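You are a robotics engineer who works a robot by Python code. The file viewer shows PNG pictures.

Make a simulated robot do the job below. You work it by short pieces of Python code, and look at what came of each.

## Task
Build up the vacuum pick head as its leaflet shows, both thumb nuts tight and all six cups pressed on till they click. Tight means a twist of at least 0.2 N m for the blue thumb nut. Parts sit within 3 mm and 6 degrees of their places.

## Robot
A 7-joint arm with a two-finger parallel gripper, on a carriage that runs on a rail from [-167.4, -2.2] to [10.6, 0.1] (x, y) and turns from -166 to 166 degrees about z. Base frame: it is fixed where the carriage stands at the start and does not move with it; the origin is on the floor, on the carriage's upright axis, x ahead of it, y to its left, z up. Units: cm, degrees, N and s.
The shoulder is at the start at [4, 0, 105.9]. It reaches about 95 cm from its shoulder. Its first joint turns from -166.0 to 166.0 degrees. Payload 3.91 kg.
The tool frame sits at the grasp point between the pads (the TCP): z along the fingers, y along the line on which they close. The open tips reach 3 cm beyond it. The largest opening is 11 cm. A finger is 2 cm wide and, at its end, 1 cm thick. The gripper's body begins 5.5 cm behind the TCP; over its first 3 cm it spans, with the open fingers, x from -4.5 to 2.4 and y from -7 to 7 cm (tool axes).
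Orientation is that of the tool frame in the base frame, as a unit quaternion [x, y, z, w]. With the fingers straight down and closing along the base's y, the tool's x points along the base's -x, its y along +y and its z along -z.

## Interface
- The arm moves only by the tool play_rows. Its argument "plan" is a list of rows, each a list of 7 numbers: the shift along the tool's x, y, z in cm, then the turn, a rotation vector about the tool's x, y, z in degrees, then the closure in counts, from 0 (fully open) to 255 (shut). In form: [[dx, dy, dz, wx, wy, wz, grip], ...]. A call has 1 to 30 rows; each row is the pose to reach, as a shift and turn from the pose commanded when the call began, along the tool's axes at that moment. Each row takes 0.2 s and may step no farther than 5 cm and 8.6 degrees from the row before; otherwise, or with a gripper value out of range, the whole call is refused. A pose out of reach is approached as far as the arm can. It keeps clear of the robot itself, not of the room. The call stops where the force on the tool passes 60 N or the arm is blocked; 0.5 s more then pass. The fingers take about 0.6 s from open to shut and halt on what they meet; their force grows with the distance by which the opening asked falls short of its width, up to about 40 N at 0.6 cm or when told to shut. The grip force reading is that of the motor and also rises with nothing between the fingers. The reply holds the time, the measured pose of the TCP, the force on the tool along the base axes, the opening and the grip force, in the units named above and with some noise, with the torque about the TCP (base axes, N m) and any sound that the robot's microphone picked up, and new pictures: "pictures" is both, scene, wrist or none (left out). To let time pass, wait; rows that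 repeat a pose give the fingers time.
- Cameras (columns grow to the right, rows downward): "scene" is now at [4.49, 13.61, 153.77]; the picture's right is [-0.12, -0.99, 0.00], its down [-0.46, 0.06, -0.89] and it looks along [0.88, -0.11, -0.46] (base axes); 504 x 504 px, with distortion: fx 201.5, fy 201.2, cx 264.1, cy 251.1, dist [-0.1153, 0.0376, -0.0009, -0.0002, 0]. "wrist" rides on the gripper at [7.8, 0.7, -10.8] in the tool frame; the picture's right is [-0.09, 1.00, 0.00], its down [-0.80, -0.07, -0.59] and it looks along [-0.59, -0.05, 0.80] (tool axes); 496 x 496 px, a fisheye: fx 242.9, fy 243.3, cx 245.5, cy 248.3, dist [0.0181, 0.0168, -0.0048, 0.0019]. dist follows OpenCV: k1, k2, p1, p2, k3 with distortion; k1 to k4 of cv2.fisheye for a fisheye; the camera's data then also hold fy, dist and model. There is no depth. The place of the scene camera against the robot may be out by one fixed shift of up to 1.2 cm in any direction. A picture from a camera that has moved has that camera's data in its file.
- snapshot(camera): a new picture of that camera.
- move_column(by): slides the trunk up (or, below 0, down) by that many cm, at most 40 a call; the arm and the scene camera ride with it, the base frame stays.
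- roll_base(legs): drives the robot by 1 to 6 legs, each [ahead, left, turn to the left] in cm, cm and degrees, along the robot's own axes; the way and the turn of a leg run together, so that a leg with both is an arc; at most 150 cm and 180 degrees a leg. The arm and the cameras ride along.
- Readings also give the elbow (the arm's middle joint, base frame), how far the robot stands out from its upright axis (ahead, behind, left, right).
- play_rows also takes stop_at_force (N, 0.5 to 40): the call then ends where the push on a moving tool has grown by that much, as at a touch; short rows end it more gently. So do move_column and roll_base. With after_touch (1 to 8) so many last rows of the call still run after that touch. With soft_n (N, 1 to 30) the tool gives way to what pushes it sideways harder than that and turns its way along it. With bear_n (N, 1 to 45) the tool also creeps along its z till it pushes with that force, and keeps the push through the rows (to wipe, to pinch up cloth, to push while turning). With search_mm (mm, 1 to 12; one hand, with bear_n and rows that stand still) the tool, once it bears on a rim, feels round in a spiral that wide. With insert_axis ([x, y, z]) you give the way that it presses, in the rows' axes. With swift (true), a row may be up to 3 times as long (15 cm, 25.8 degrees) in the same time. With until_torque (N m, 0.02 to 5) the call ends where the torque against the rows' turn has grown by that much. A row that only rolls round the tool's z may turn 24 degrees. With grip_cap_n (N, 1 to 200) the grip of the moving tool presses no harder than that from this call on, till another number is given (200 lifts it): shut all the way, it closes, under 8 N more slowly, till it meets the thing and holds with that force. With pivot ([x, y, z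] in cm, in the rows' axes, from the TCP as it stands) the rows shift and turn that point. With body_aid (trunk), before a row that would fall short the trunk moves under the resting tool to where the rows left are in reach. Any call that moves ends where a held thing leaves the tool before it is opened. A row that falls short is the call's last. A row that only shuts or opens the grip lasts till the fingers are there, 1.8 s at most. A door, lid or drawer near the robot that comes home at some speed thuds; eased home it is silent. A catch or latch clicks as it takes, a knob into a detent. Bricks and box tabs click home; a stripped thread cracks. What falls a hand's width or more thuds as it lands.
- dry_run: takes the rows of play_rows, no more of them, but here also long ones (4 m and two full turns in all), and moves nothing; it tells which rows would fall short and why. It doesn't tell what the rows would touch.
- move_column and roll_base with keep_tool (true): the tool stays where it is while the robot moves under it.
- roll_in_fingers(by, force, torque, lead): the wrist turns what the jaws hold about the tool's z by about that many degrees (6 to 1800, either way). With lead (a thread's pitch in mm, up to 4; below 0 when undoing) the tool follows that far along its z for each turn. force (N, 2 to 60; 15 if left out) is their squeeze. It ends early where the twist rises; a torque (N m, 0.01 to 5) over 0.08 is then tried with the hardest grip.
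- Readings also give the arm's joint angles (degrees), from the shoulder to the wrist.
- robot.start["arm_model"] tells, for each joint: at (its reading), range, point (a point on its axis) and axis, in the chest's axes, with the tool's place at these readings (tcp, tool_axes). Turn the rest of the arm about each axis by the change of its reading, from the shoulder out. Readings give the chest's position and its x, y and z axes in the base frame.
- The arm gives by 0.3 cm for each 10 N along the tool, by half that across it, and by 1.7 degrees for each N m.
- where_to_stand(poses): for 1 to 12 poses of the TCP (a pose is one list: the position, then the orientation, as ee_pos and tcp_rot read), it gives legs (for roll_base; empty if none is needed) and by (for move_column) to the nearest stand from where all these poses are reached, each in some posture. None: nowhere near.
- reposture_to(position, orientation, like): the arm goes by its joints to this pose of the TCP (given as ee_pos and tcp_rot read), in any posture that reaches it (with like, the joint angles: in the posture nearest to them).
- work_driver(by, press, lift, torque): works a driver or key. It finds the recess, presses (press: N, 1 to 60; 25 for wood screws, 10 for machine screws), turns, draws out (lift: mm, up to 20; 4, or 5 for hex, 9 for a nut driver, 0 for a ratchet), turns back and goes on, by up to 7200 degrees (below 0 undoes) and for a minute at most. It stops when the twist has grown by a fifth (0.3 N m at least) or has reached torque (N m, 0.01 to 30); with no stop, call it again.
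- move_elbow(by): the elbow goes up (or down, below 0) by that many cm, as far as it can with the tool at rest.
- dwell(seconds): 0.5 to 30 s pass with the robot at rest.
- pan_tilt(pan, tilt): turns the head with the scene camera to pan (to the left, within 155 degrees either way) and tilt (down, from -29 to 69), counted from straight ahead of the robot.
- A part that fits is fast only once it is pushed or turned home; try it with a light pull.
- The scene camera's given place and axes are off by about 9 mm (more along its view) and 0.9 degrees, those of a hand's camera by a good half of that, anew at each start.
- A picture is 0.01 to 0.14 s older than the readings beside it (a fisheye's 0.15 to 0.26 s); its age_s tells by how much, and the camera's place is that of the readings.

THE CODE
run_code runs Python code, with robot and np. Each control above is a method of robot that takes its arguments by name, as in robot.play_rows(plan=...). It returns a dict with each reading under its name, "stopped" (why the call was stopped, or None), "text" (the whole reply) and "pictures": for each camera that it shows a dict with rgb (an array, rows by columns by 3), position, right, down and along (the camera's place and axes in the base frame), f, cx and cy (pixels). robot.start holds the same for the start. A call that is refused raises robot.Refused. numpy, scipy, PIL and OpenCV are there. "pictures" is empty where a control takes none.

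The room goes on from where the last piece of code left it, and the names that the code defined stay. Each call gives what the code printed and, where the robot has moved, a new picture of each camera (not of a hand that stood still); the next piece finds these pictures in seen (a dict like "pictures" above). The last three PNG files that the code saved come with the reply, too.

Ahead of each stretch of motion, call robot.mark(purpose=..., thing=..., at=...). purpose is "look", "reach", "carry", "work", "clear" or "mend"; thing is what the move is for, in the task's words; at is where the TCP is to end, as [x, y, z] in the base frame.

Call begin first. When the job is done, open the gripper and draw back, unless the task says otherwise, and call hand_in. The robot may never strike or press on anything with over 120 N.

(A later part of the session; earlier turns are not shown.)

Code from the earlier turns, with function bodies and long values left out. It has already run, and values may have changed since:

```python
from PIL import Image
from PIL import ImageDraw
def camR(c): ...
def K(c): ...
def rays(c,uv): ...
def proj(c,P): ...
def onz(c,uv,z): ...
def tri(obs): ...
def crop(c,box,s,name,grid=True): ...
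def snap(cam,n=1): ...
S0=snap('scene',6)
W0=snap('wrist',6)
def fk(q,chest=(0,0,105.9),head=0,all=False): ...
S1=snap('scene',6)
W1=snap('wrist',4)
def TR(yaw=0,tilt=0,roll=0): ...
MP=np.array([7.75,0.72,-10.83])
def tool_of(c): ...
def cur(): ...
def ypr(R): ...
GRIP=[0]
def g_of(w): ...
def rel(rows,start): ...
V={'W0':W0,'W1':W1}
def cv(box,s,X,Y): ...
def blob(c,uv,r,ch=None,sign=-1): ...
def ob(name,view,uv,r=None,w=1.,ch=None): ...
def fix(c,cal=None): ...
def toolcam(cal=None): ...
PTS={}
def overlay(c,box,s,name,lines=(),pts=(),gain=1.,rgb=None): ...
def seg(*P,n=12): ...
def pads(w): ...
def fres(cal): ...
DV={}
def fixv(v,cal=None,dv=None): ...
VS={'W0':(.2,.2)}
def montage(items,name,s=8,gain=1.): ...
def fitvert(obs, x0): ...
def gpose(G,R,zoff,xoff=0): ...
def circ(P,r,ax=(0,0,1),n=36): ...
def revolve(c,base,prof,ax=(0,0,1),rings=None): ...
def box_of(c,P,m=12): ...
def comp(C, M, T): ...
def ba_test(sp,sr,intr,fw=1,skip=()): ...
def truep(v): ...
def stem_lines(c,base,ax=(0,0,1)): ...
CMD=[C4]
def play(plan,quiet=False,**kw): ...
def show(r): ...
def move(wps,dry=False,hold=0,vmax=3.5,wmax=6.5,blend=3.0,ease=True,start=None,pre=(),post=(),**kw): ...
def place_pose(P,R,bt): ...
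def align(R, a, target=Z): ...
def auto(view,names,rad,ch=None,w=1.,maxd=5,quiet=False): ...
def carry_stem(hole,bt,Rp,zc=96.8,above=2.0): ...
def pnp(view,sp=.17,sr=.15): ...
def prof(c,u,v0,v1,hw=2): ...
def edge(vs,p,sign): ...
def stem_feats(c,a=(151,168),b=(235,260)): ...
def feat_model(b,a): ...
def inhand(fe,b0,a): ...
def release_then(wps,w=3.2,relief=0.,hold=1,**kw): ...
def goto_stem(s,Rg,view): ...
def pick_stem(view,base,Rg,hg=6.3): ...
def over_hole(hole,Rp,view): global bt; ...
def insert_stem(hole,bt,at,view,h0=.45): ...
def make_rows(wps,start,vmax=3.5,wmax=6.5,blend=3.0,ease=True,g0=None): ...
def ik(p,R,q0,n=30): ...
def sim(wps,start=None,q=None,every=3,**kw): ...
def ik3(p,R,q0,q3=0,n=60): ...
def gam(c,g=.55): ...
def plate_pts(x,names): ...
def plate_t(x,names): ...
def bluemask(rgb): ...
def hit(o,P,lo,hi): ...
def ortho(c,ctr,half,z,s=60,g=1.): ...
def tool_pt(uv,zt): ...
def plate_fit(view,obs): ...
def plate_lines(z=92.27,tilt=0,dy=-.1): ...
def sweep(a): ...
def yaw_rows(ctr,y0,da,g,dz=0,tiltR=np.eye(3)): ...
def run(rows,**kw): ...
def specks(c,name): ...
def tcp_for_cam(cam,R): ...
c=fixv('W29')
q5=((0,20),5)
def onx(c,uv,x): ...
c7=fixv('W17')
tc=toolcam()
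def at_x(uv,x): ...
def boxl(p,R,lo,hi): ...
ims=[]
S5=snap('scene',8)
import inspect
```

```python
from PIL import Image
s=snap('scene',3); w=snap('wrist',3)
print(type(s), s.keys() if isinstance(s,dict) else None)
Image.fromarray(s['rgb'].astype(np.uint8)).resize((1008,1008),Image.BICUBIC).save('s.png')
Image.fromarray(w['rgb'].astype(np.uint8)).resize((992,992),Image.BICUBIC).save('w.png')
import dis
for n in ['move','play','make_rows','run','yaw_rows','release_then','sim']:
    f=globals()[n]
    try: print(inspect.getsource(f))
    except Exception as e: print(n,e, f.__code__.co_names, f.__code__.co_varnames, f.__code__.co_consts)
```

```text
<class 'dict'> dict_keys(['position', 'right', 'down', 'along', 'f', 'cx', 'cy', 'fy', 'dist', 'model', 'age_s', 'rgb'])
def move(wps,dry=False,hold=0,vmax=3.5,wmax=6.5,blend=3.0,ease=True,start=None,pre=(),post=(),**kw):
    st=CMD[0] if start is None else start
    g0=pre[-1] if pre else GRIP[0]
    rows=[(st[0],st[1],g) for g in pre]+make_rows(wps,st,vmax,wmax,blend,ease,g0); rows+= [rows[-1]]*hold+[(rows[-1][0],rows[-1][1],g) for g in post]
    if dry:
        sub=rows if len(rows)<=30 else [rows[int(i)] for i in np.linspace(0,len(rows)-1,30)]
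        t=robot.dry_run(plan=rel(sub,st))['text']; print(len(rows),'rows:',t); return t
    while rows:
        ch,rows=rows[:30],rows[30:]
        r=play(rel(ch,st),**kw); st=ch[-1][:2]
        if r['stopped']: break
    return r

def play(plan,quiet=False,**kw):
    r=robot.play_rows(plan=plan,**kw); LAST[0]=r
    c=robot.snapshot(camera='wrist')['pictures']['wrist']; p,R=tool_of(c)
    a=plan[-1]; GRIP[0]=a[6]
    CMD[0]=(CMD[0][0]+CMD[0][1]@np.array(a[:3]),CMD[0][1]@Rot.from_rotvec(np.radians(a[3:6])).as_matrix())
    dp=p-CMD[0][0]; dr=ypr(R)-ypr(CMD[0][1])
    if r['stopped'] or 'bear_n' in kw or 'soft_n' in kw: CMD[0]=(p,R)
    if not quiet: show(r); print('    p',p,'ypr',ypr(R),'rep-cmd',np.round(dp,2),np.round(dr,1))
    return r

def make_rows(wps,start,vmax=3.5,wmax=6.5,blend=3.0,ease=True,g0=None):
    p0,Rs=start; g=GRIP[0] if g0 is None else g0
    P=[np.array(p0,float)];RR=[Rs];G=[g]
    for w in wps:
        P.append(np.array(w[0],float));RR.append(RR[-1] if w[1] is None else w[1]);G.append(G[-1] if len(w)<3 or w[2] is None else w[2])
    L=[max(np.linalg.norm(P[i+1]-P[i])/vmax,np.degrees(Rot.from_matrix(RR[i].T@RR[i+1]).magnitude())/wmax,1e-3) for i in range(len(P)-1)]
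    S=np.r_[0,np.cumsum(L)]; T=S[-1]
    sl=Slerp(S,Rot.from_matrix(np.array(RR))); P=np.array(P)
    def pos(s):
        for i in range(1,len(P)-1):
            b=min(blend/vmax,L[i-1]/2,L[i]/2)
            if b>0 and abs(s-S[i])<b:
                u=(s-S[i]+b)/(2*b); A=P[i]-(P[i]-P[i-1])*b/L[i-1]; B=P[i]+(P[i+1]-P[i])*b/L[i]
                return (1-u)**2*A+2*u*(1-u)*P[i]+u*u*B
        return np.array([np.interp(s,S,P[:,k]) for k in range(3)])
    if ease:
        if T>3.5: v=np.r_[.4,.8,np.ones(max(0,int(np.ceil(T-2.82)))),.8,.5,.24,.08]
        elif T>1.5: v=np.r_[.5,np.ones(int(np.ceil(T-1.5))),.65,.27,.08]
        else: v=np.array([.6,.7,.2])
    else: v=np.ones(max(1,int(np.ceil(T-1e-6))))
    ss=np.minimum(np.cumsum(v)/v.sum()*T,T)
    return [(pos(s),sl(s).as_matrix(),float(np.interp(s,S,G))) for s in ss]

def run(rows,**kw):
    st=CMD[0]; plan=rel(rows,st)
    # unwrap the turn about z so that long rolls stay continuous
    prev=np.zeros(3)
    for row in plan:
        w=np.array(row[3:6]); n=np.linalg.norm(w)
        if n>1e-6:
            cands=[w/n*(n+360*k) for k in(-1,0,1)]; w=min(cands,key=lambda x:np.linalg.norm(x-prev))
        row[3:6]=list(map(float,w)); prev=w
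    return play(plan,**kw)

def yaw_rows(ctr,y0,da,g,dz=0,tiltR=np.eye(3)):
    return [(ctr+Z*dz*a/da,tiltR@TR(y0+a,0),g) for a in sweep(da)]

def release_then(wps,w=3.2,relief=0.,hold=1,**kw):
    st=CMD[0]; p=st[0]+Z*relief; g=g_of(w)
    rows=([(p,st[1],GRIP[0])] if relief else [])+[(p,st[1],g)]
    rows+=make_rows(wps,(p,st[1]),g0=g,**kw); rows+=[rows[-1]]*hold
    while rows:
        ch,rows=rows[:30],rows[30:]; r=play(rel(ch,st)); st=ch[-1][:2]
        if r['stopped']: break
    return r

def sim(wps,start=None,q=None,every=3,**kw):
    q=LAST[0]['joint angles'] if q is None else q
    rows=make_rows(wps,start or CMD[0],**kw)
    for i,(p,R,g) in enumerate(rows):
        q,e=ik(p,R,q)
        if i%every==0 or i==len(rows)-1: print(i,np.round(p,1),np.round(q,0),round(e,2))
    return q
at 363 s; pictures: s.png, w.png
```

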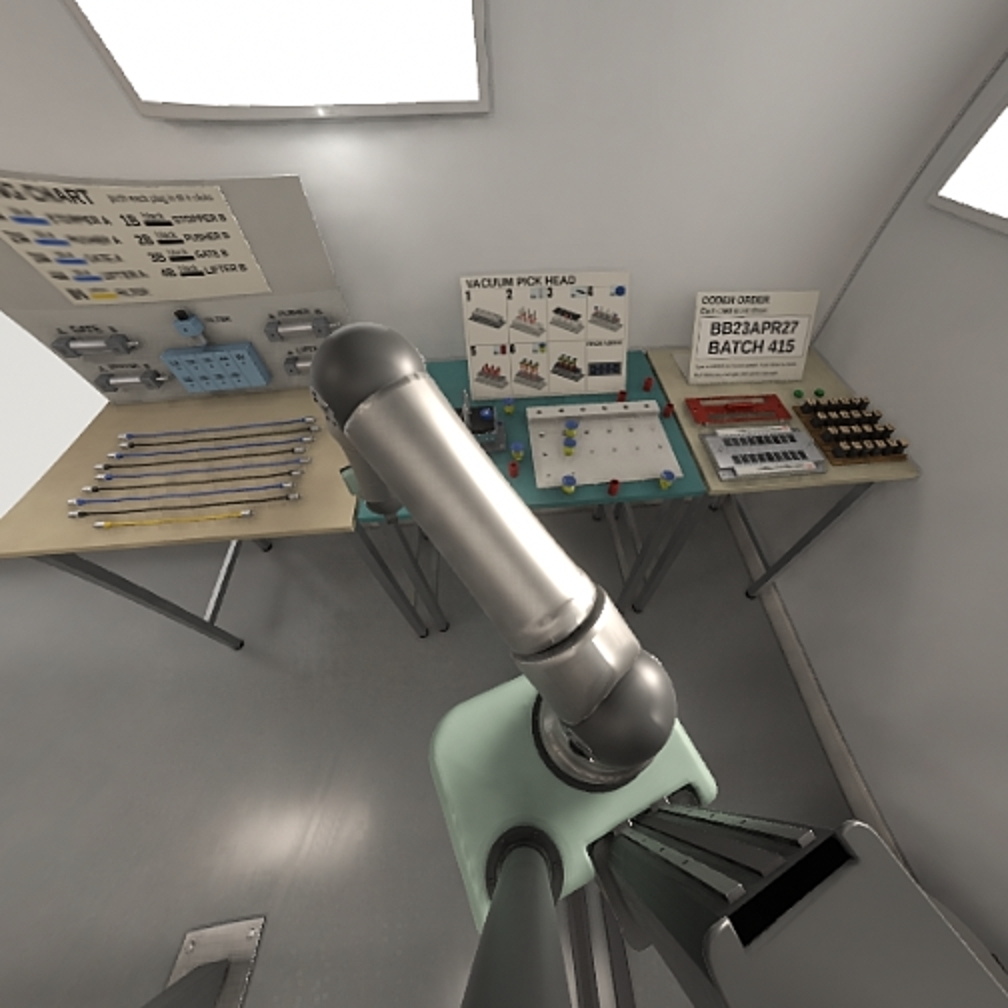

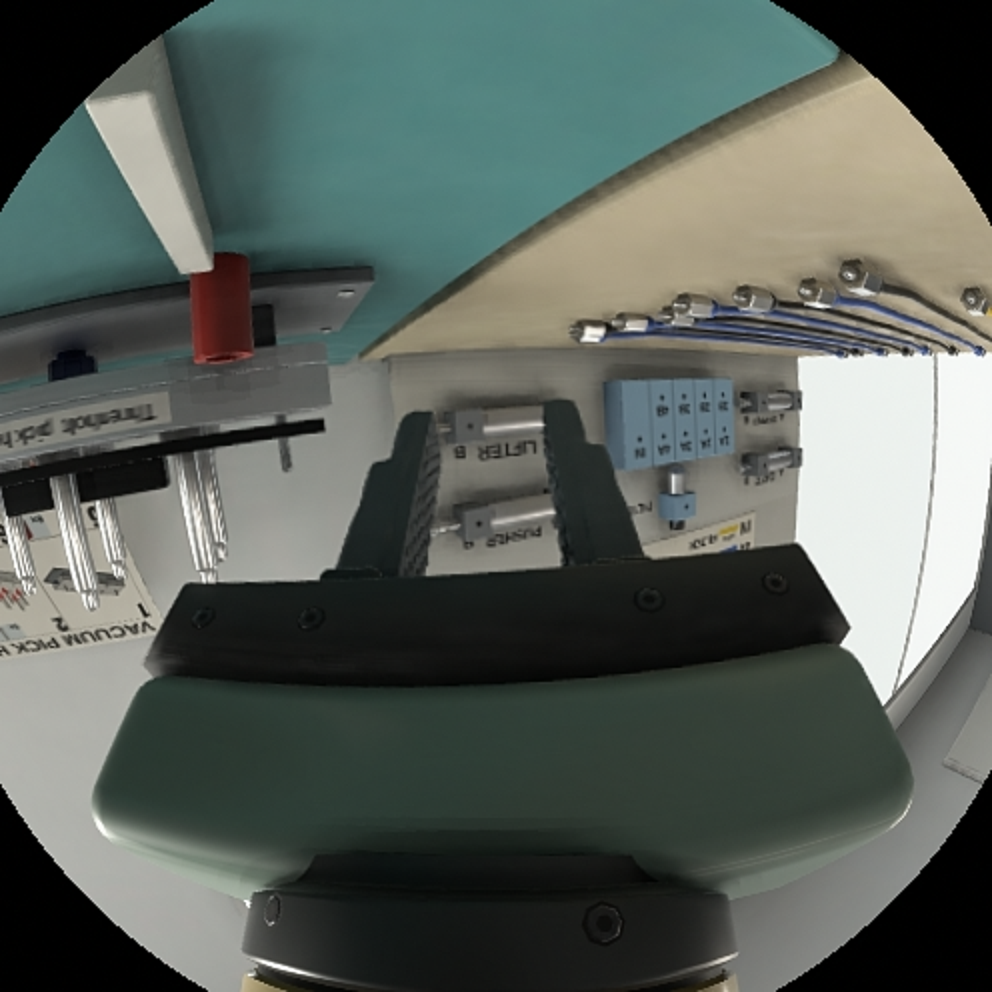

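```python
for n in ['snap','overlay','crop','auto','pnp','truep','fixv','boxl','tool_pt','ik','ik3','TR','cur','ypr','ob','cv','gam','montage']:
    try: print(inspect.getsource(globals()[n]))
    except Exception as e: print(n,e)
print(type(VS), list(VS) if hasattr(VS,'keys') else VS)
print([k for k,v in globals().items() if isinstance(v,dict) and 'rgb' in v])
c=V['W29']
Image.fromarray(gam(c,0.5).astype(np.uint8) if not isinstance(gam(c,0.5),dict) else gam(c,0.5)['rgb'].astype(np.uint8)).crop((0,130,130,230)).rotate(180).resize((1170,900),Image.BICUBIC).save('a.png')
```

```text
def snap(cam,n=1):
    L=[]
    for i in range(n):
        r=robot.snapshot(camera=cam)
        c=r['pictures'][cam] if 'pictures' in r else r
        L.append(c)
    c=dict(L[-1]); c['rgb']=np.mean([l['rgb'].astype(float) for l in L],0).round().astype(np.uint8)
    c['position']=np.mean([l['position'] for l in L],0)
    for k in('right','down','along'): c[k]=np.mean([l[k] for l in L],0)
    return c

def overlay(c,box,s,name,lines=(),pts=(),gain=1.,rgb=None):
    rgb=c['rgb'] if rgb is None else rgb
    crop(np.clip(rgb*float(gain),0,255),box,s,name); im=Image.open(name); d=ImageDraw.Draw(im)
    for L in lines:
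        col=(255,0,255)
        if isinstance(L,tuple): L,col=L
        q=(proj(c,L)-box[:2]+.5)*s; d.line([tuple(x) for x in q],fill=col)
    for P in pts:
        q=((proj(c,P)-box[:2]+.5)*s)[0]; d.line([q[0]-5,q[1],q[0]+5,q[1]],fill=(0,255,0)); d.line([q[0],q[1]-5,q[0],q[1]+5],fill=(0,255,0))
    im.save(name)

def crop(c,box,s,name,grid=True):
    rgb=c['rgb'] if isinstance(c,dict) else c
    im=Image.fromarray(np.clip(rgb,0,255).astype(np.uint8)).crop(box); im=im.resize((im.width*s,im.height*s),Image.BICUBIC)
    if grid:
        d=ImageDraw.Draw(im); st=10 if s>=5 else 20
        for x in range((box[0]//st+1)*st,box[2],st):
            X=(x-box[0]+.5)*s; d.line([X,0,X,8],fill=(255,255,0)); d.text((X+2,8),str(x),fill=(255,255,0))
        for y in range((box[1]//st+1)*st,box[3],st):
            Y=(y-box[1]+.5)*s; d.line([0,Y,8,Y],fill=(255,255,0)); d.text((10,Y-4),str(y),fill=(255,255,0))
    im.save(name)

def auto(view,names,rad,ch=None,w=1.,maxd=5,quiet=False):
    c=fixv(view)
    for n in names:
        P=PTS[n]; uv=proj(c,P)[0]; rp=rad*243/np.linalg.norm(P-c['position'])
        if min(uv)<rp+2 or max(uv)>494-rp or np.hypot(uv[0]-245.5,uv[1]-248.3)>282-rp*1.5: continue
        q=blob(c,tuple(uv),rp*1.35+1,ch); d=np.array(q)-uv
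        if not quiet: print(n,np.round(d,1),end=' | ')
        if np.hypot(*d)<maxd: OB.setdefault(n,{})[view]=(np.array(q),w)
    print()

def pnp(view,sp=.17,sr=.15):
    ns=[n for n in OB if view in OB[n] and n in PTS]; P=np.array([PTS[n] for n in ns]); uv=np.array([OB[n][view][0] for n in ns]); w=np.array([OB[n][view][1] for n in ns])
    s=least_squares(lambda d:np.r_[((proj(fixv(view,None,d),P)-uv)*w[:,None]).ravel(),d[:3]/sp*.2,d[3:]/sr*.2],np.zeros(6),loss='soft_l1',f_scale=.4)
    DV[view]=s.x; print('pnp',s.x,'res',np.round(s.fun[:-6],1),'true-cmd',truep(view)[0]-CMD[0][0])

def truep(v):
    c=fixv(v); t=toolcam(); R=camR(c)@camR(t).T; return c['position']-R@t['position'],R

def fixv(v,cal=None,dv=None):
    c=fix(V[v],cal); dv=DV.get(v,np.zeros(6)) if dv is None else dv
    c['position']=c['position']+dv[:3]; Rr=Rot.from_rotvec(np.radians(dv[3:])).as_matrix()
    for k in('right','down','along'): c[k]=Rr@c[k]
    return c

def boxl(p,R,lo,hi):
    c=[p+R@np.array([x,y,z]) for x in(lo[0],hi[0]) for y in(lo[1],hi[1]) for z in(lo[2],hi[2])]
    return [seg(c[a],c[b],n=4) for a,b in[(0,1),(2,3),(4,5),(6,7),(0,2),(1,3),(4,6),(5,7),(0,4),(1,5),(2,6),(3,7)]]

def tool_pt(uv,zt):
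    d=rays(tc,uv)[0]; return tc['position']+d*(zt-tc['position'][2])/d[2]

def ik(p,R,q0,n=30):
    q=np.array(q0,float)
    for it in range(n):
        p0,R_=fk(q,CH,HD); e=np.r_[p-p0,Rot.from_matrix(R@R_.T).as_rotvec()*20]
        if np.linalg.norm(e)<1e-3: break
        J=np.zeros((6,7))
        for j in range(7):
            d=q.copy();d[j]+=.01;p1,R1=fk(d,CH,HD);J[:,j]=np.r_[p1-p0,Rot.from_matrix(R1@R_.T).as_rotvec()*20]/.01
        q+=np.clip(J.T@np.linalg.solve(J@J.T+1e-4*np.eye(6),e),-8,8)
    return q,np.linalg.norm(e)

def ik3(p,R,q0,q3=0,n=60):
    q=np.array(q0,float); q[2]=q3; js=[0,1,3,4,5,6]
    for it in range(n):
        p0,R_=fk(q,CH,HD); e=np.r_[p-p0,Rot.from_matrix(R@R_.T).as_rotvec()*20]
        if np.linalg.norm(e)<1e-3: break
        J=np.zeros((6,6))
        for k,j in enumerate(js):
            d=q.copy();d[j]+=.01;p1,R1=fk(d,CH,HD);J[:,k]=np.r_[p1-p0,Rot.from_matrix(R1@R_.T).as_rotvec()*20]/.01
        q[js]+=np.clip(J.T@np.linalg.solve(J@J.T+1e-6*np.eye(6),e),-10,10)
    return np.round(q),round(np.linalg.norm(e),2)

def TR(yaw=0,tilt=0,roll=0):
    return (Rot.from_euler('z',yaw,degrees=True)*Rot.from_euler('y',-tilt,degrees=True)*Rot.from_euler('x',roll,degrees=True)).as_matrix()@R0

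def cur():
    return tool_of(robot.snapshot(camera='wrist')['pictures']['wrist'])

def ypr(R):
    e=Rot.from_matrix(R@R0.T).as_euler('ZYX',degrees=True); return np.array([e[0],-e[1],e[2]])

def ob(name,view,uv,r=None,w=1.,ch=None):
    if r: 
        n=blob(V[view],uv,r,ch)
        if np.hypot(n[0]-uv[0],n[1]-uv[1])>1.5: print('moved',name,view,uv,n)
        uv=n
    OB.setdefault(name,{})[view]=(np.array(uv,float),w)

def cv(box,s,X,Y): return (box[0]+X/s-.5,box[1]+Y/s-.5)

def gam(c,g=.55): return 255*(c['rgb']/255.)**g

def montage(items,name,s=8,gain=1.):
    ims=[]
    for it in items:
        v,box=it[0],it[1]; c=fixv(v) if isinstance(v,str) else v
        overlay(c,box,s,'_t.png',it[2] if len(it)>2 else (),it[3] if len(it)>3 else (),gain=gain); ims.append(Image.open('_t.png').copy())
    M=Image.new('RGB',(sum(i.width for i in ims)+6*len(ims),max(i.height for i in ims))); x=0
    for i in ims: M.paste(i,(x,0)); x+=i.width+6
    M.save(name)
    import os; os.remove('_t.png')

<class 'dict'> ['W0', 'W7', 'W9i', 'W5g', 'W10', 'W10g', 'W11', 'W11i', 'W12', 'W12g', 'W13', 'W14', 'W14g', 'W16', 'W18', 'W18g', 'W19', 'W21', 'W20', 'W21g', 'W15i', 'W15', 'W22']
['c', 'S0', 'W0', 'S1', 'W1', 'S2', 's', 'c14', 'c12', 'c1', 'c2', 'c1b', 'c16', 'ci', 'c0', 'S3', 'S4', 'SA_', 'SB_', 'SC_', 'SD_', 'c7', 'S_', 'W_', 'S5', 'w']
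at 363 s; pictures: a.png
```

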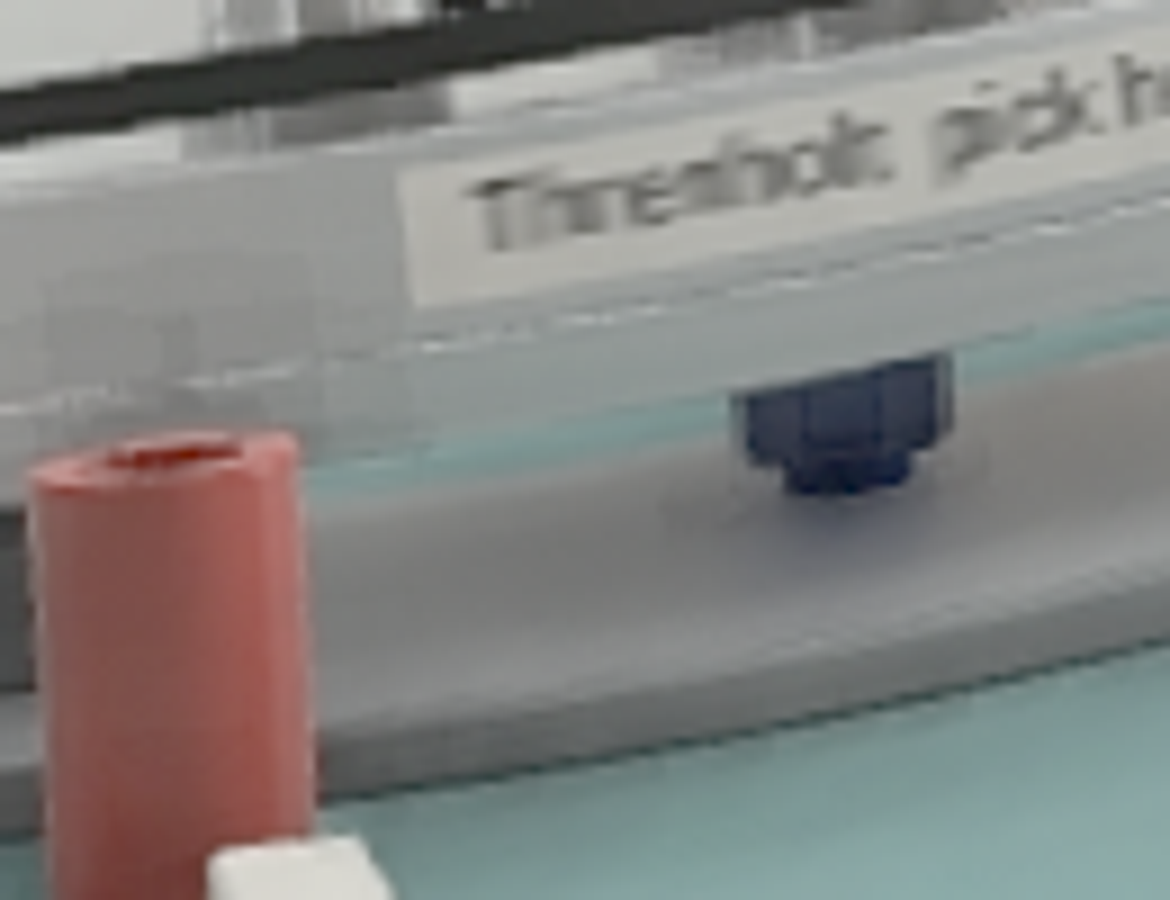

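```python
names=['S0','S1','S2','S3','S4','S5','SA_','SB_','SC_','SD_','S_']
M=Image.new('RGB',(504*4,504*3))
for i,n in enumerate(names):
    M.paste(Image.fromarray(globals()[n]['rgb'].astype(np.uint8)),(504*(i%4),504*(i//4)))
M.save('a.png')
print({k:(v.keys() if isinstance(v,dict) else type(v)) for k,v in list(VS.items())[:2]})
ks=list(VS)
M=Image.new('RGB',(400*6,400*4))
for i,k in enumerate(ks):
    c=VS[k]; 
    try:
        p,R=tool_of(V[k]); uv=proj(c,p-R[:,2]*6)[0]
        b=(int(uv[0]-40),int(uv[1]-40),int(uv[0]+40),int(uv[1]+40))
        im=Image.fromarray(gam(c,.7).astype(np.uint8)).crop(b).resize((400,400),Image.BICUBIC)
        ImageDraw.Draw(im).text((4,4),k+str(np.round(ypr(R))),fill=(255,255,0))
        M.paste(im,(400*(i%6),400*(i//6)))
    except Exception as e: print(k,e)
M.save('b.png')
```

```text
{'W0': <class 'tuple'>, 'W7': <class 'tuple'>}
W0 tuple indices must be integers or slices, not str
W7 tuple indices must be integers or slices, not str
W9i tuple indices must be integers or slices, not str
W5g tuple indices must be integers or slices, not str
W10 tuple indices must be integers or slices, not str
W10g tuple indices must be integers or slices, not str
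W11 tuple indices must be integers or slices, not str
W11i tuple indices must be integers or slices, not str
W12 tuple indices must be integers or slices, not str
W12g tuple indices must be integers or slices, not str
W13 tuple indices must be integers or slices, not str
W14 tuple indices must be integers or slices, not str
W14g tuple indices must be integers or slices, not str
W16 tuple indices must be integers or slices, not str
W18 tuple indices must be integers or slices, not str
W18g tuple indices must be integers or slices, not str
W19 tuple indices must be integers or slices, not str
W21 tuple indices must be integers or slices, not str
W20 tuple indices must be integers or slices, not str
W21g tuple indices must be integers or slices, not str
W15i tuple indices must be integers or slices, not str
W15 tuple indices must be integers or slices, not str
W22 tuple indices must be integers or slices, not str
at 363 s; pictures: none, as the robot has not moved
```

View /tmp/a.png

```text
The path /tmp/a.png does not exist. Please provide a valid path.
```

```python
names=['S0','S1','S2','S3','S4','S5','SA_','SB_','SC_','SD_','S_']
M=Image.new('RGB',(400*4,400*3))
for i,n in enumerate(names):
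    M.paste(Image.fromarray(globals()[n]['rgb'].astype(np.uint8)).resize((400,400)),(400*(i%4),400*(i//4)))
M.save('ov.png')
import os; print(os.getcwd(), os.listdir('.')[:50])
```

```text
/workdir/runs/start0 ['now.json', '.link', '.new', 'a.png', '.mark', 'c.png', 's.png', 'w.png', '.shown', 'printed.txt', 'pics', 'ov.png', 'b.png']
at 363 s; pictures: ov.png
```

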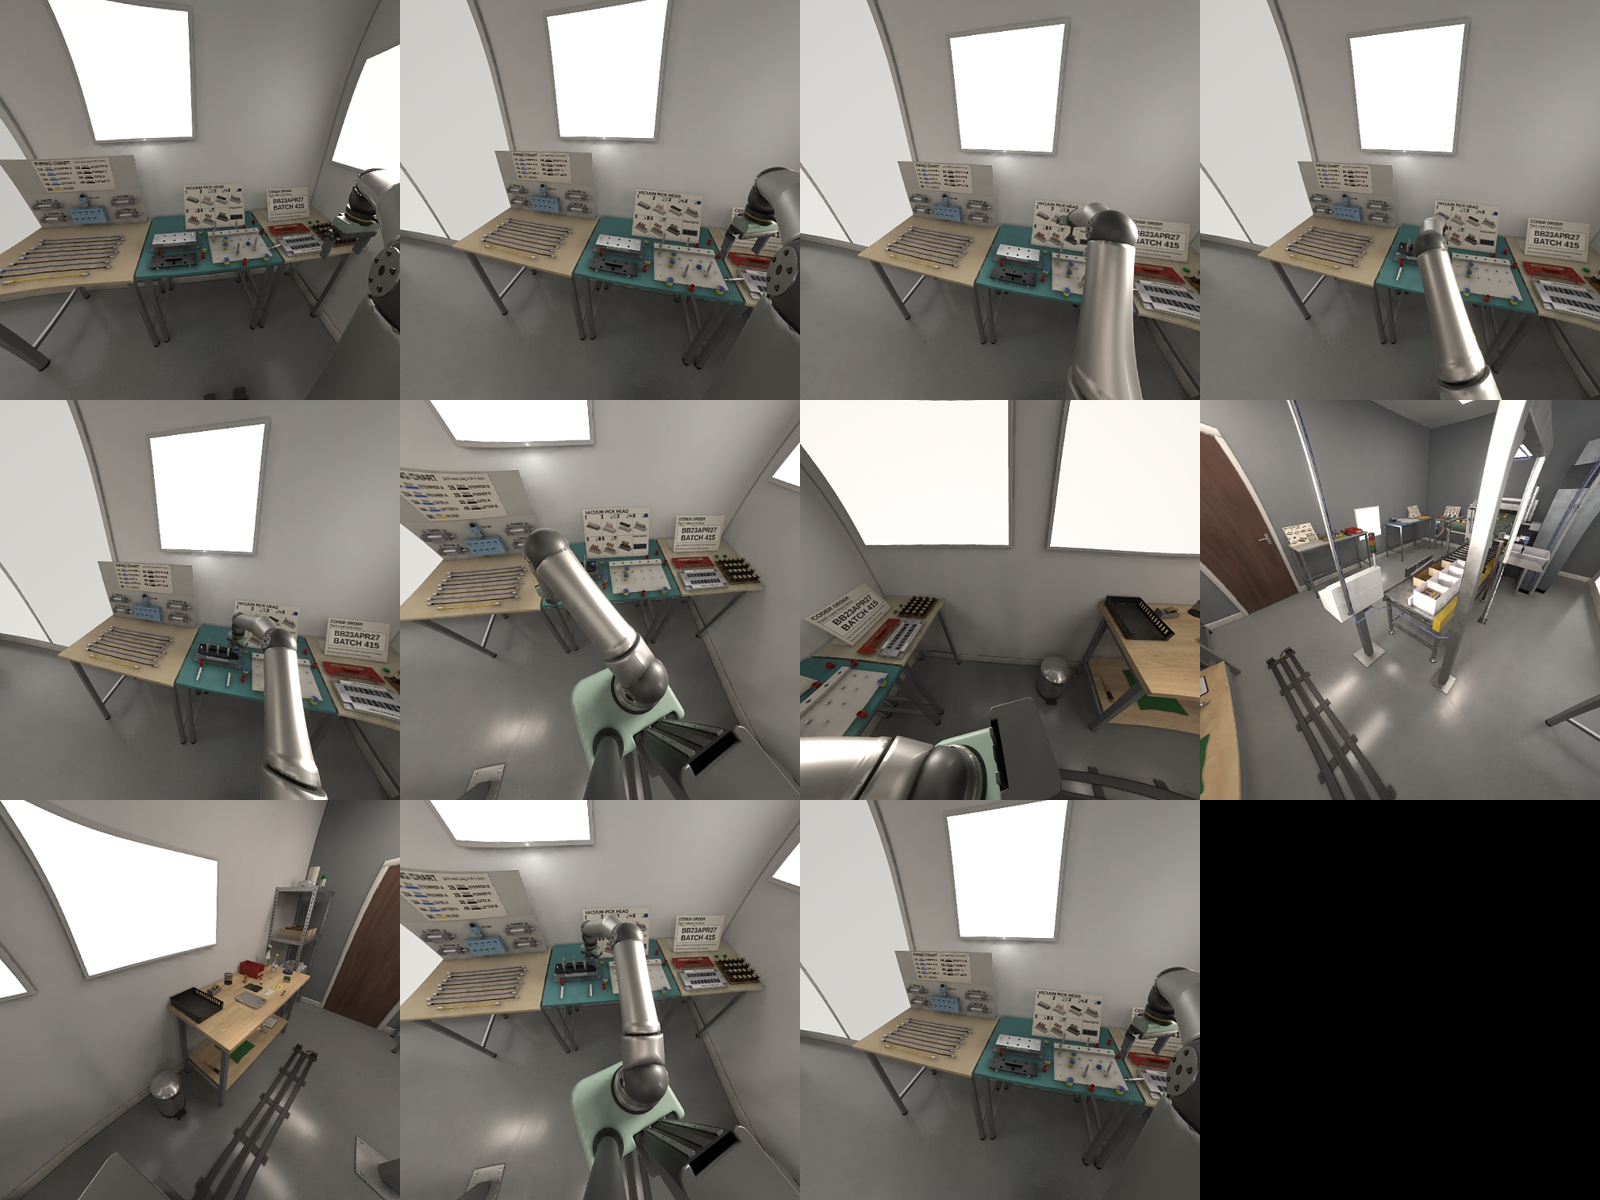

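```python
def hand_lines(p,R,w=11):
    L=[]
    for s_ in(1,-1):
        a=s_*w/2
        L+=[(l,(255,0,255)) for l in boxl(p,R,(-1,min(a,a+s_),0.2),(1,max(a,a+s_),3))]
        L+=[(l,(255,0,255)) for l in boxl(p,R,(-1,min(a,a+1.5*s_),-5.55),(1,max(a,a+1.5*s_),.2))]
    L+=[(l,(0,255,255)) for l in boxl(p,R,(-4.5,-5.3,-8.5),(2.4,5.3,-5.55))]
    L+=[(circ(p+R@np.array([7.8,.7,-10.8]),1.0,tuple(R[:,2])),(255,255,0))]
    return L
p0_,R0_=tool_of(W0); print(p0_,ypr(R0_))
overlay(S0,(390,200,490,340),7,'h0.png',[],rgb=gam(S0,.6))
overlay(S0,(390,200,490,340),7,'h1.png',hand_lines(p0_,R0_),rgb=gam(S0,.6))
a=Image.open('h0.png');b=Image.open('h1.png');M=Image.new('RGB',(a.width*2,a.height));M.paste(a,(0,0));M.paste(b,(a.width,0));M.save('h2.png')
os.remove('h0.png');os.remove('h1.png')
p1_,R1_=tool_of(W1); print(p1_,ypr(R1_))
overlay(S1,(385,200,485,340),7,'h0.png',[],rgb=gam(S1,.6))
overlay(S1,(385,200,485,340),7,'h1.png',hand_lines(p1_,R1_),rgb=gam(S1,.6))
a=Image.open('h0.png');b=Image.open('h1.png');M=Image.new('RGB',(a.width*2,a.height));M.paste(a,(0,0));M.paste(b,(a.width,0));M.save('h3.png')
os.remove('h0.png');os.remove('h1.png')
overlay(W0,(40,150,460,400),3,'h4.png',[],rgb=gam(W0,.5))
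```

```text
[ 33.48 -30.71 121.27] [ 0. -0.  0.]
[ 53.013 -17.301 121.21 ] [19.895 -0.001 -0.007]
at 363 s; pictures: h2.png, h3.png, h4.png
```

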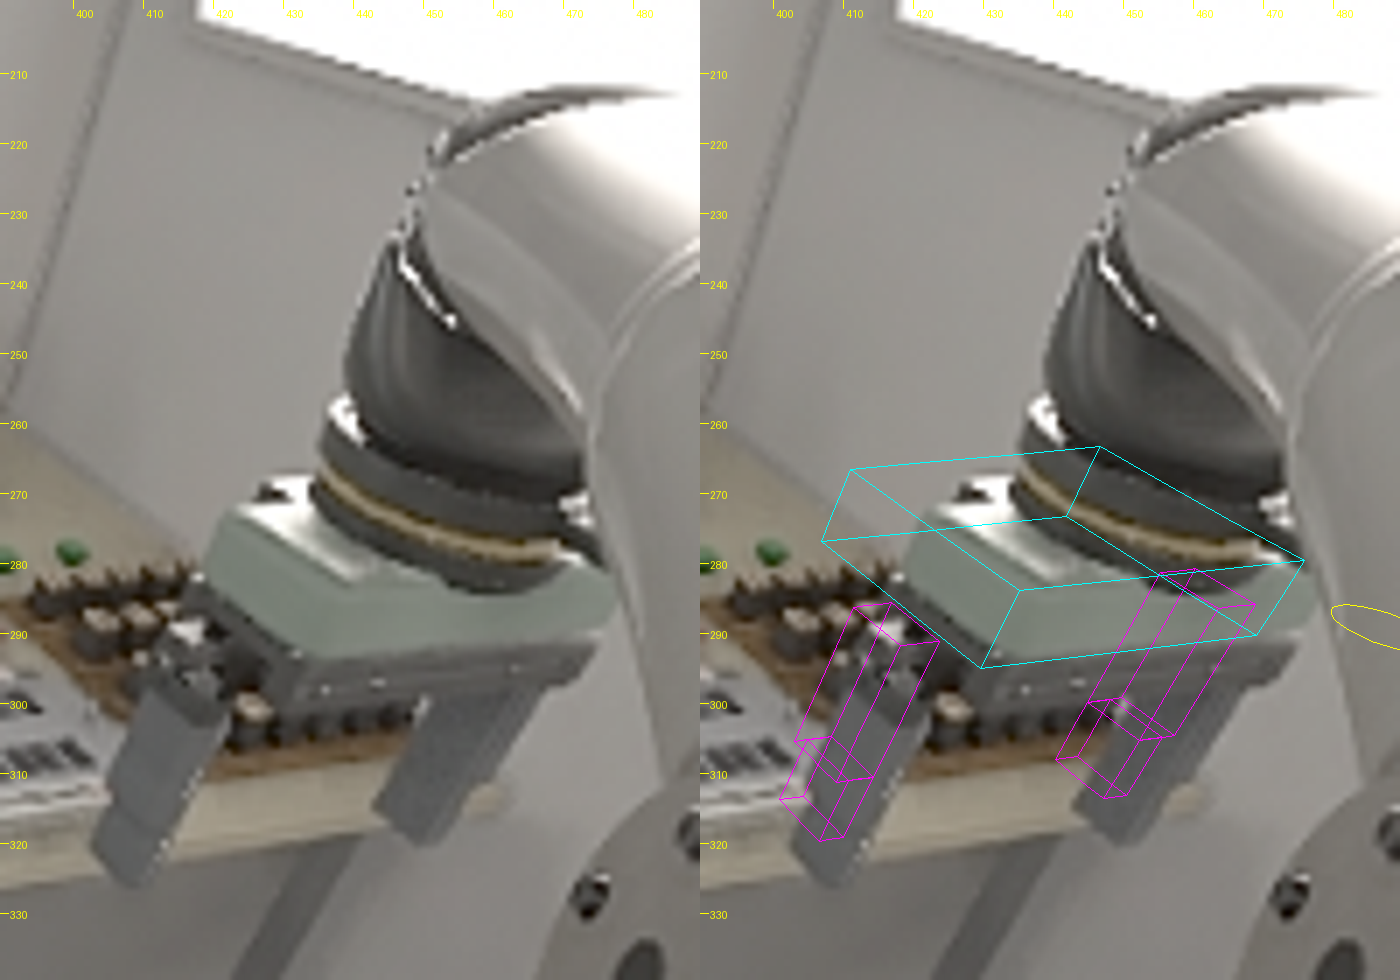

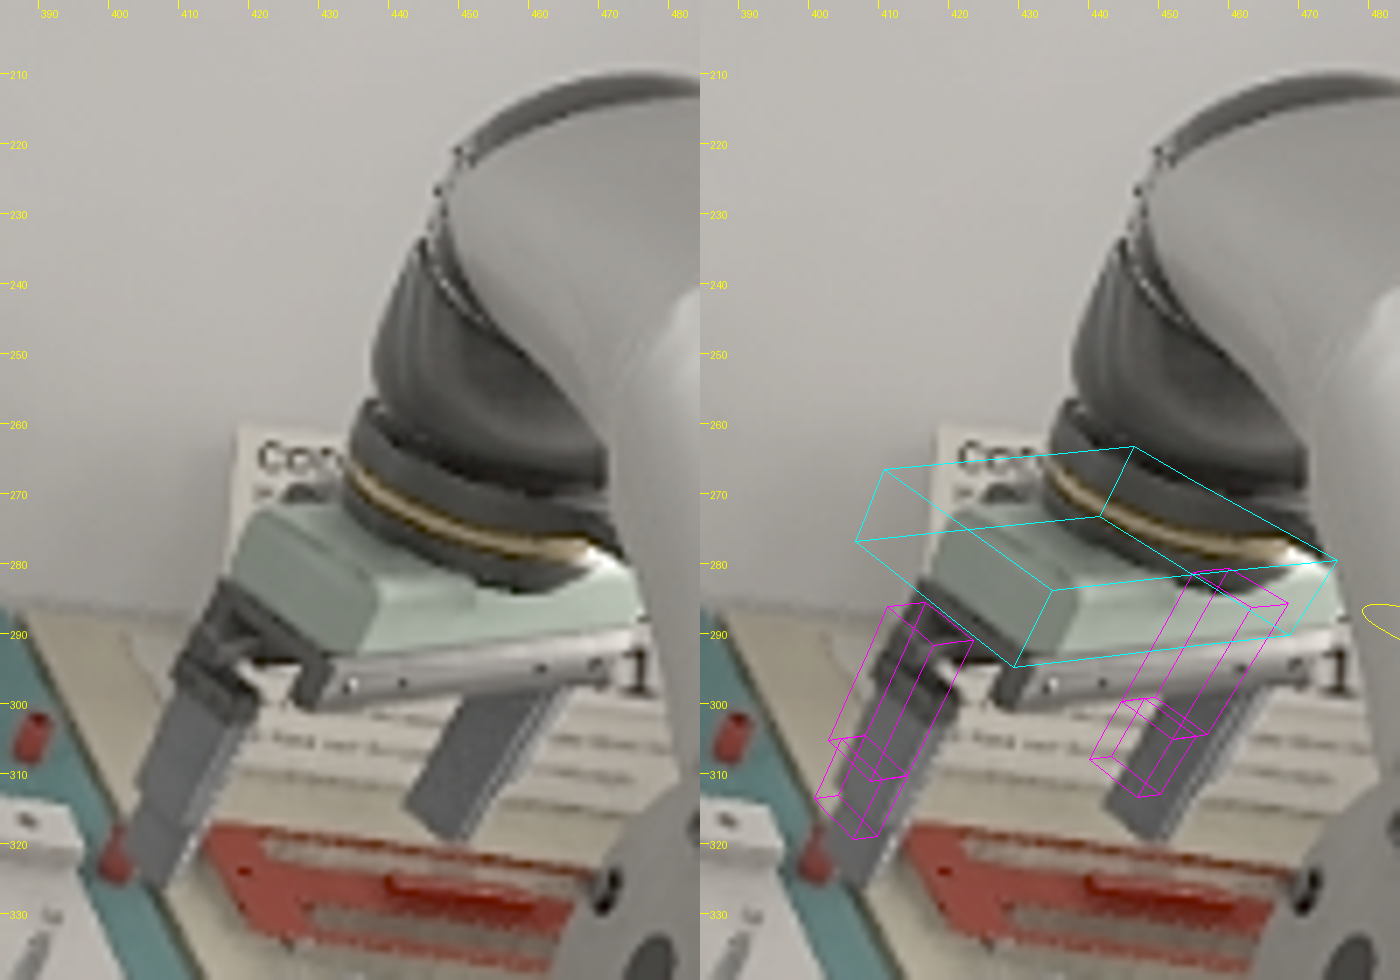

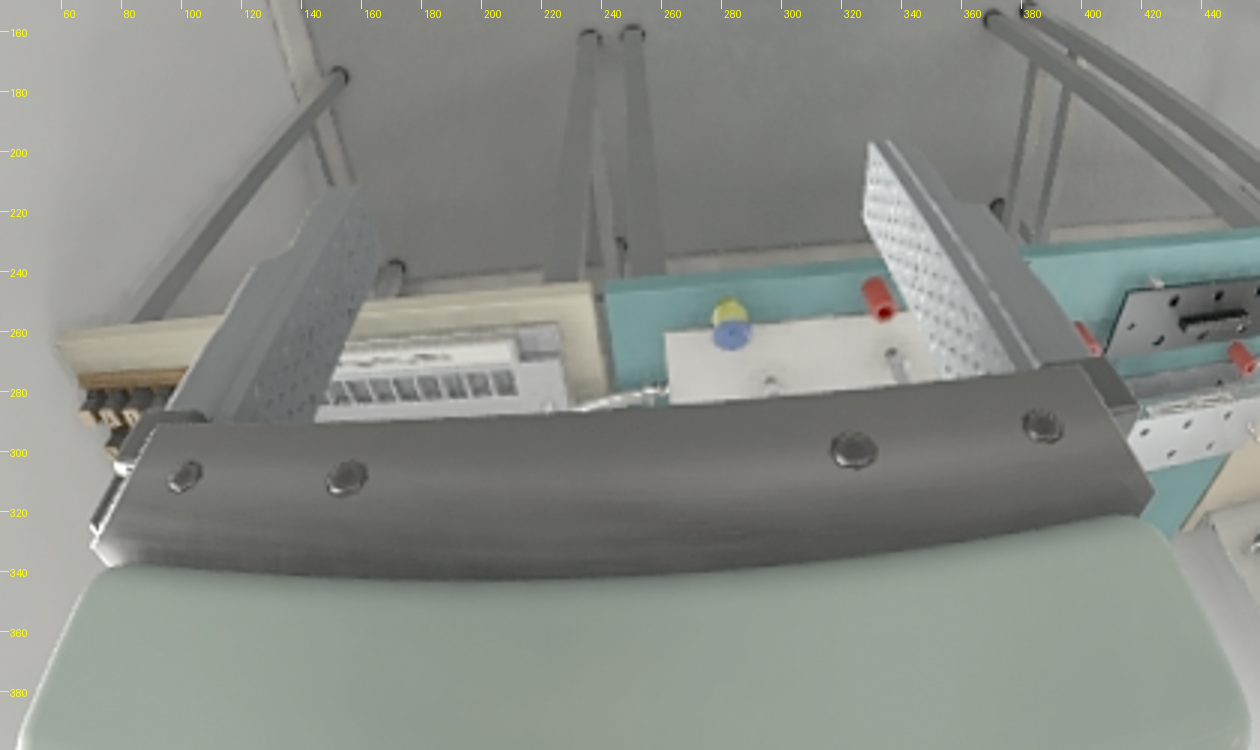

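```python
I3=np.eye(3); O=np.zeros(3)
def wbox(lo,hi,col=(255,0,255)): return [(l,col) for l in boxl(O,I3,lo,hi)]
L=wbox((62.5,31.7,85.8),(71.3,32.7,87.0))+wbox((62.5,17.0,85.8),(71.3,18.0,87.0))+wbox((78.5,32.5,86.45),(83.5,35.5,88.65),(0,255,255))+wbox((78.5,14.6,86.45),(83.5,17.6,88.65),(0,255,255))
L+=wbox((75.25,10.7,85.8),(86.6,39.4,86.45),(255,255,0))+wbox((76.52,12.5,88.65),(85.5,37.6,91.33),(0,255,0))
L+=[(circ((82.6,24.7,86.45),.75),(255,0,0)),(circ((82.6,24.7,86.85),1.26),(255,0,0))]
c=fixv('W29'); print(c['position'], DV.get('W29'))
overlay(c,(0,10,200,220),5,'m1.png',L,rgb=gam(c,.6))
for v in ['W28','W27','W26','W25','W24','W23']:
    print(v,np.round(truep(v)[0],1),np.round(ypr(truep(v)[1])))
c=fixv('W28')
overlay(c,(0,0,496,300),3,'m2.png',L,rgb=gam(c,.6))
```

```text
[56.502 35.067 91.834] None
W28 [81.1 14.6 95.9] [149.  -0.  -0.]
W27 [81.1 14.6 95.7] [149.  -1.  -0.]
W26 [81.1 14.6 95.4] [-167.   -1.    0.]
W25 [81.1 14.6 95.5] [-166.   -1.   -0.]
W24 [80.7 14.4 95.9] [-120.    0.    0.]
W23 [81.  14.7 96. ] [150.   0.  -0.]
at 363 s; pictures: m1.png, m2.png
```

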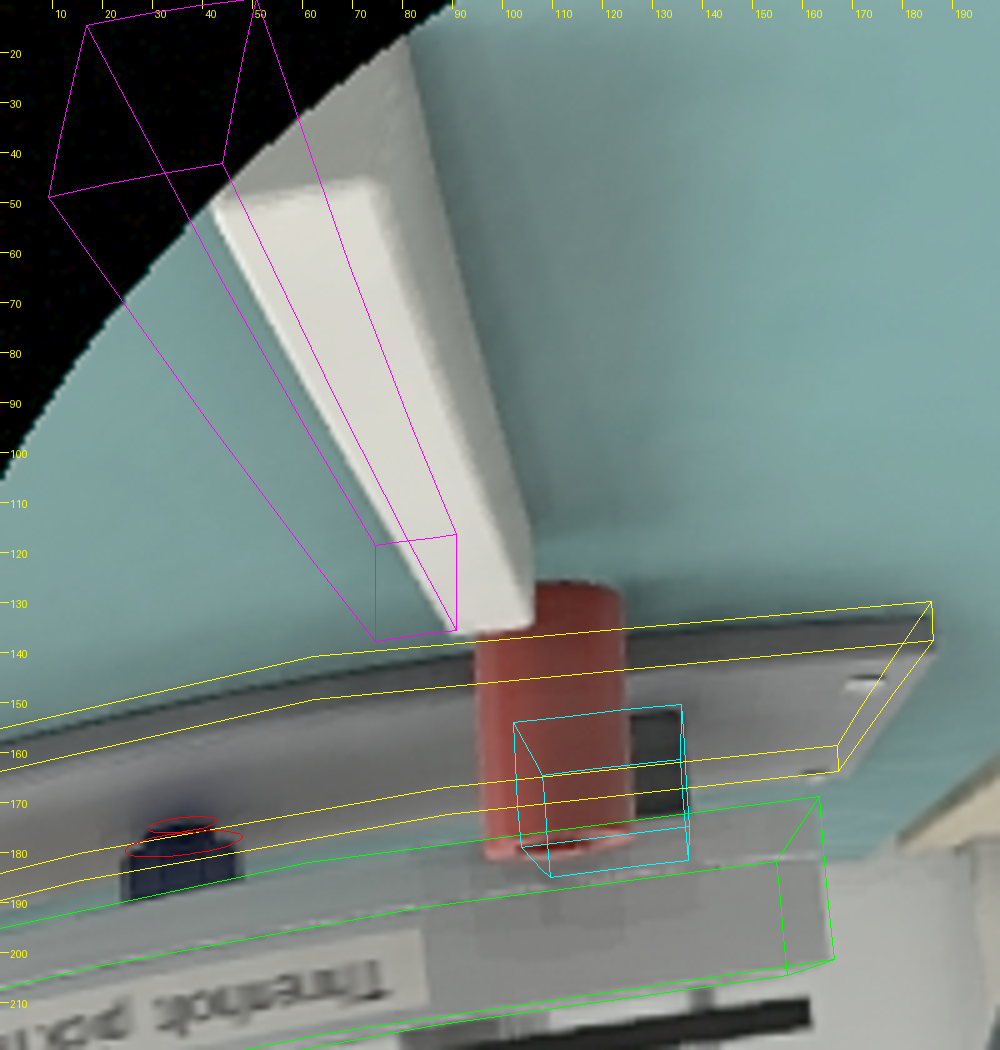

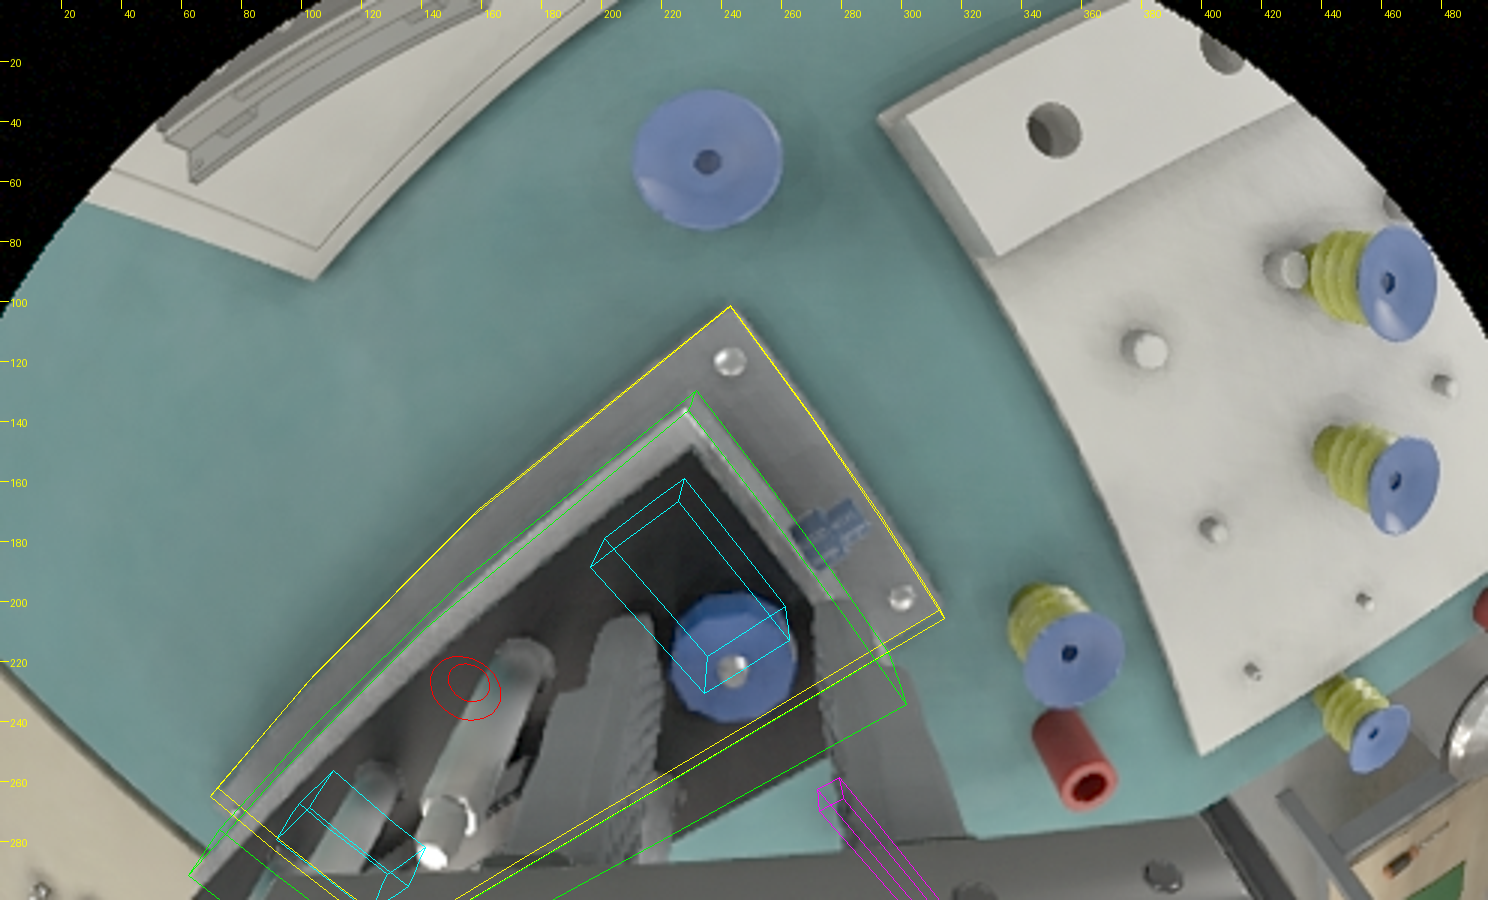

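```python
for v in V:
    c=fixv(v); uv=proj(c,np.array([[71.3,17.5,87.],[71.3,33,87.],[62.5,17.5,87]]))
    print(v,np.round(c['position'],1),np.round(uv).tolist())
```

```text
W0 [ 25.9 -29.9 132. ] [[419.0, 267.0], [454.0, 262.0], [429.0, 243.0]]
W1 [ 45.6 -19.1 132. ] [[361.0, 250.0], [403.0, 261.0], [378.0, 221.0]]
W1b [ 45.6 -19.2 140.1] [[351.0, 232.0], [391.0, 244.0], [365.0, 205.0]]
W2 [ 60.8  -3.3 119.4] [[381.0, 89.0], [454.0, 111.0], [401.0, 32.0]]
W3 [ 76.3  -0.7 112. ] [[511.0, -185.0], [621.0, -79.0], [602.0, -365.0]]
W4 [ 67.9   0.5 106.6] [[428.0, 74.0], [513.0, 117.0], [467.0, -18.0]]
W5 [ 69.7   0.7 100.9] [[479.0, 89.0], [554.0, 140.0], [536.0, -25.0]]
W5g [ 69.7   0.7 100.9] [[478.0, 89.0], [553.0, 140.0], [536.0, -25.0]]
W6 [ 71.5  29.8 107.8] [[72.0, 4.0], [282.0, -8.0], [54.0, -112.0]]
W7 [ 71.9  29.9 104.3] [[44.0, 9.0], [290.0, -11.0], [17.0, -128.0]]
W8 [ 77.1  -1.2 106.5] [[484.0, -26.0], [569.0, 43.0], [517.0, -135.0]]
W9 [ 71.9  24.  108.3] [[145.0, -11.0], [355.0, 2.0], [136.0, -129.0]]
W9i [ 72.   24.7 105.8] [[124.0, -11.0], [361.0, -0.0], [109.0, -145.0]]
W9ii [ 72.   24.4 104.2] [[119.0, -11.0], [376.0, 3.0], [102.0, -157.0]]
W10 [ 76.1 -12.9 106.4] [[569.0, -4.0], [625.0, 41.0], [603.0, -103.0]]
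W10g [ 78.6 -13.2 100.5] [[645.0, -10.0], [683.0, 47.0], [703.0, -136.0]]
W11 [ 72.   18.4 108.1] [[222.0, -20.0], [417.0, 15.0], [220.0, -142.0]]
W11i [ 72.   18.7 104.5] [[214.0, -21.0], [442.0, 24.0], [211.0, -169.0]]
W12 [ 54.3  -9.  107. ] [[453.0, 169.0], [514.0, 176.0], [485.0, 113.0]]
W12g [ 56.8  -9.3 100.6] [[491.0, 193.0], [547.0, 197.0], [537.0, 132.0]]
W13 [ 66.9  30.6 107.7] [[81.0, 67.0], [266.0, 45.0], [51.0, -33.0]]
W13i [ 66.8  30.7 103.9] [[58.0, 87.0], [271.0, 59.0], [16.0, -28.0]]
W14 [ 56.7 -18.5 106.8] [[523.0, 143.0], [570.0, 149.0], [554.0, 88.0]]
W14g [ 58.9 -18.9 101. ] [[559.0, 162.0], [601.0, 165.0], [602.0, 102.0]]
W15 [ 66.7  24.8 107.9] [[145.0, 58.0], [337.0, 52.0], [122.0, -50.0]]
W15i [ 67.1  25.  104.3] [[129.0, 68.0], [354.0, 62.0], [98.0, -60.0]]
W16 [ 71.4 -33.  107. ] [[257.0, -142.0], [258.0, -175.0], [195.0, -138.0]]
W16g [ 71.  -32.5 102.3] [[253.0, -175.0], [252.0, -204.0], [183.0, -168.0]]
W17 [64.  16.1 97.8] [[223.0, -33.0], [460.0, 46.0], [287.0, -327.0]]
W17i [64.  16.1 96.3] [[227.0, -14.0], [468.0, 66.0], [310.0, -342.0]]
W17bi [63.9 16.3 94.9] [[221.0, 12.0], [468.0, 83.0], [303.0, -344.0]]
W18 [ 59.3  25.4 106.1] [[174.0, 234.0], [335.0, 224.0], [151.0, 144.0]]
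W18g [ 59.3  25.5 101.6] [[160.0, 264.0], [350.0, 252.0], [126.0, 160.0]]
W19 [ 73.3  25.7 113.9] [[165.0, 82.0], [315.0, 69.0], [155.0, 4.0]]
W20 [ 73.3  25.7 106.3] [[136.0, 82.0], [341.0, 63.0], [121.0, -22.0]]
W21 [ 67.5 -18.4 104. ] [[542.0, 176.0], [579.0, 187.0], [563.0, 106.0]]
W21g [ 67.7 -18.2 100.5] [[564.0, 190.0], [597.0, 199.0], [591.0, 115.0]]
W22 [ 87.4  10.1 109.4] [[275.0, 252.0], [182.0, 301.0], [308.0, 293.0]]
W23 [ 87.1  10.1 106.7] [[276.0, 266.0], [178.0, 315.0], [310.0, 307.0]]
W24 [ 85.2  20.7 106.6] [[146.0, 214.0], [41.0, 100.0], [101.0, 255.0]]
W25 [ 88.6  15.5 106.3] [[206.0, 268.0], [79.0, 251.0], [204.0, 318.0]]
W26 [ 88.5  15.6 106.3] [[205.0, 269.0], [78.0, 253.0], [203.0, 319.0]]
W27 [ 87.1  10.  106.5] [[278.0, 270.0], [179.0, 320.0], [313.0, 311.0]]
W28 [ 87.1  10.  106.6] [[277.0, 268.0], [179.0, 318.0], [311.0, 308.0]]
W29 [56.5 35.1 91.8] [[-105.0, 185.0], [96.0, 135.0], [-258.0, 172.0]]
at 363 s; pictures: none, as the robot has not moved
```

```python
ims=[]
for v in ['W20','W19']:
    o=ortho(fixv(v),(69,25),11,87.0,s=35,g=1.0)
    ims.append(o if isinstance(o,Image.Image) else Image.fromarray(np.clip(o,0,255).astype(np.uint8)))
M=Image.new('RGB',(ims[0].width*2,ims[0].height));M.paste(ims[0],(0,0));M.paste(ims[1],(ims[0].width,0));M.save('m3.png')
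```

```text
at 363 s; pictures: m3.png
```

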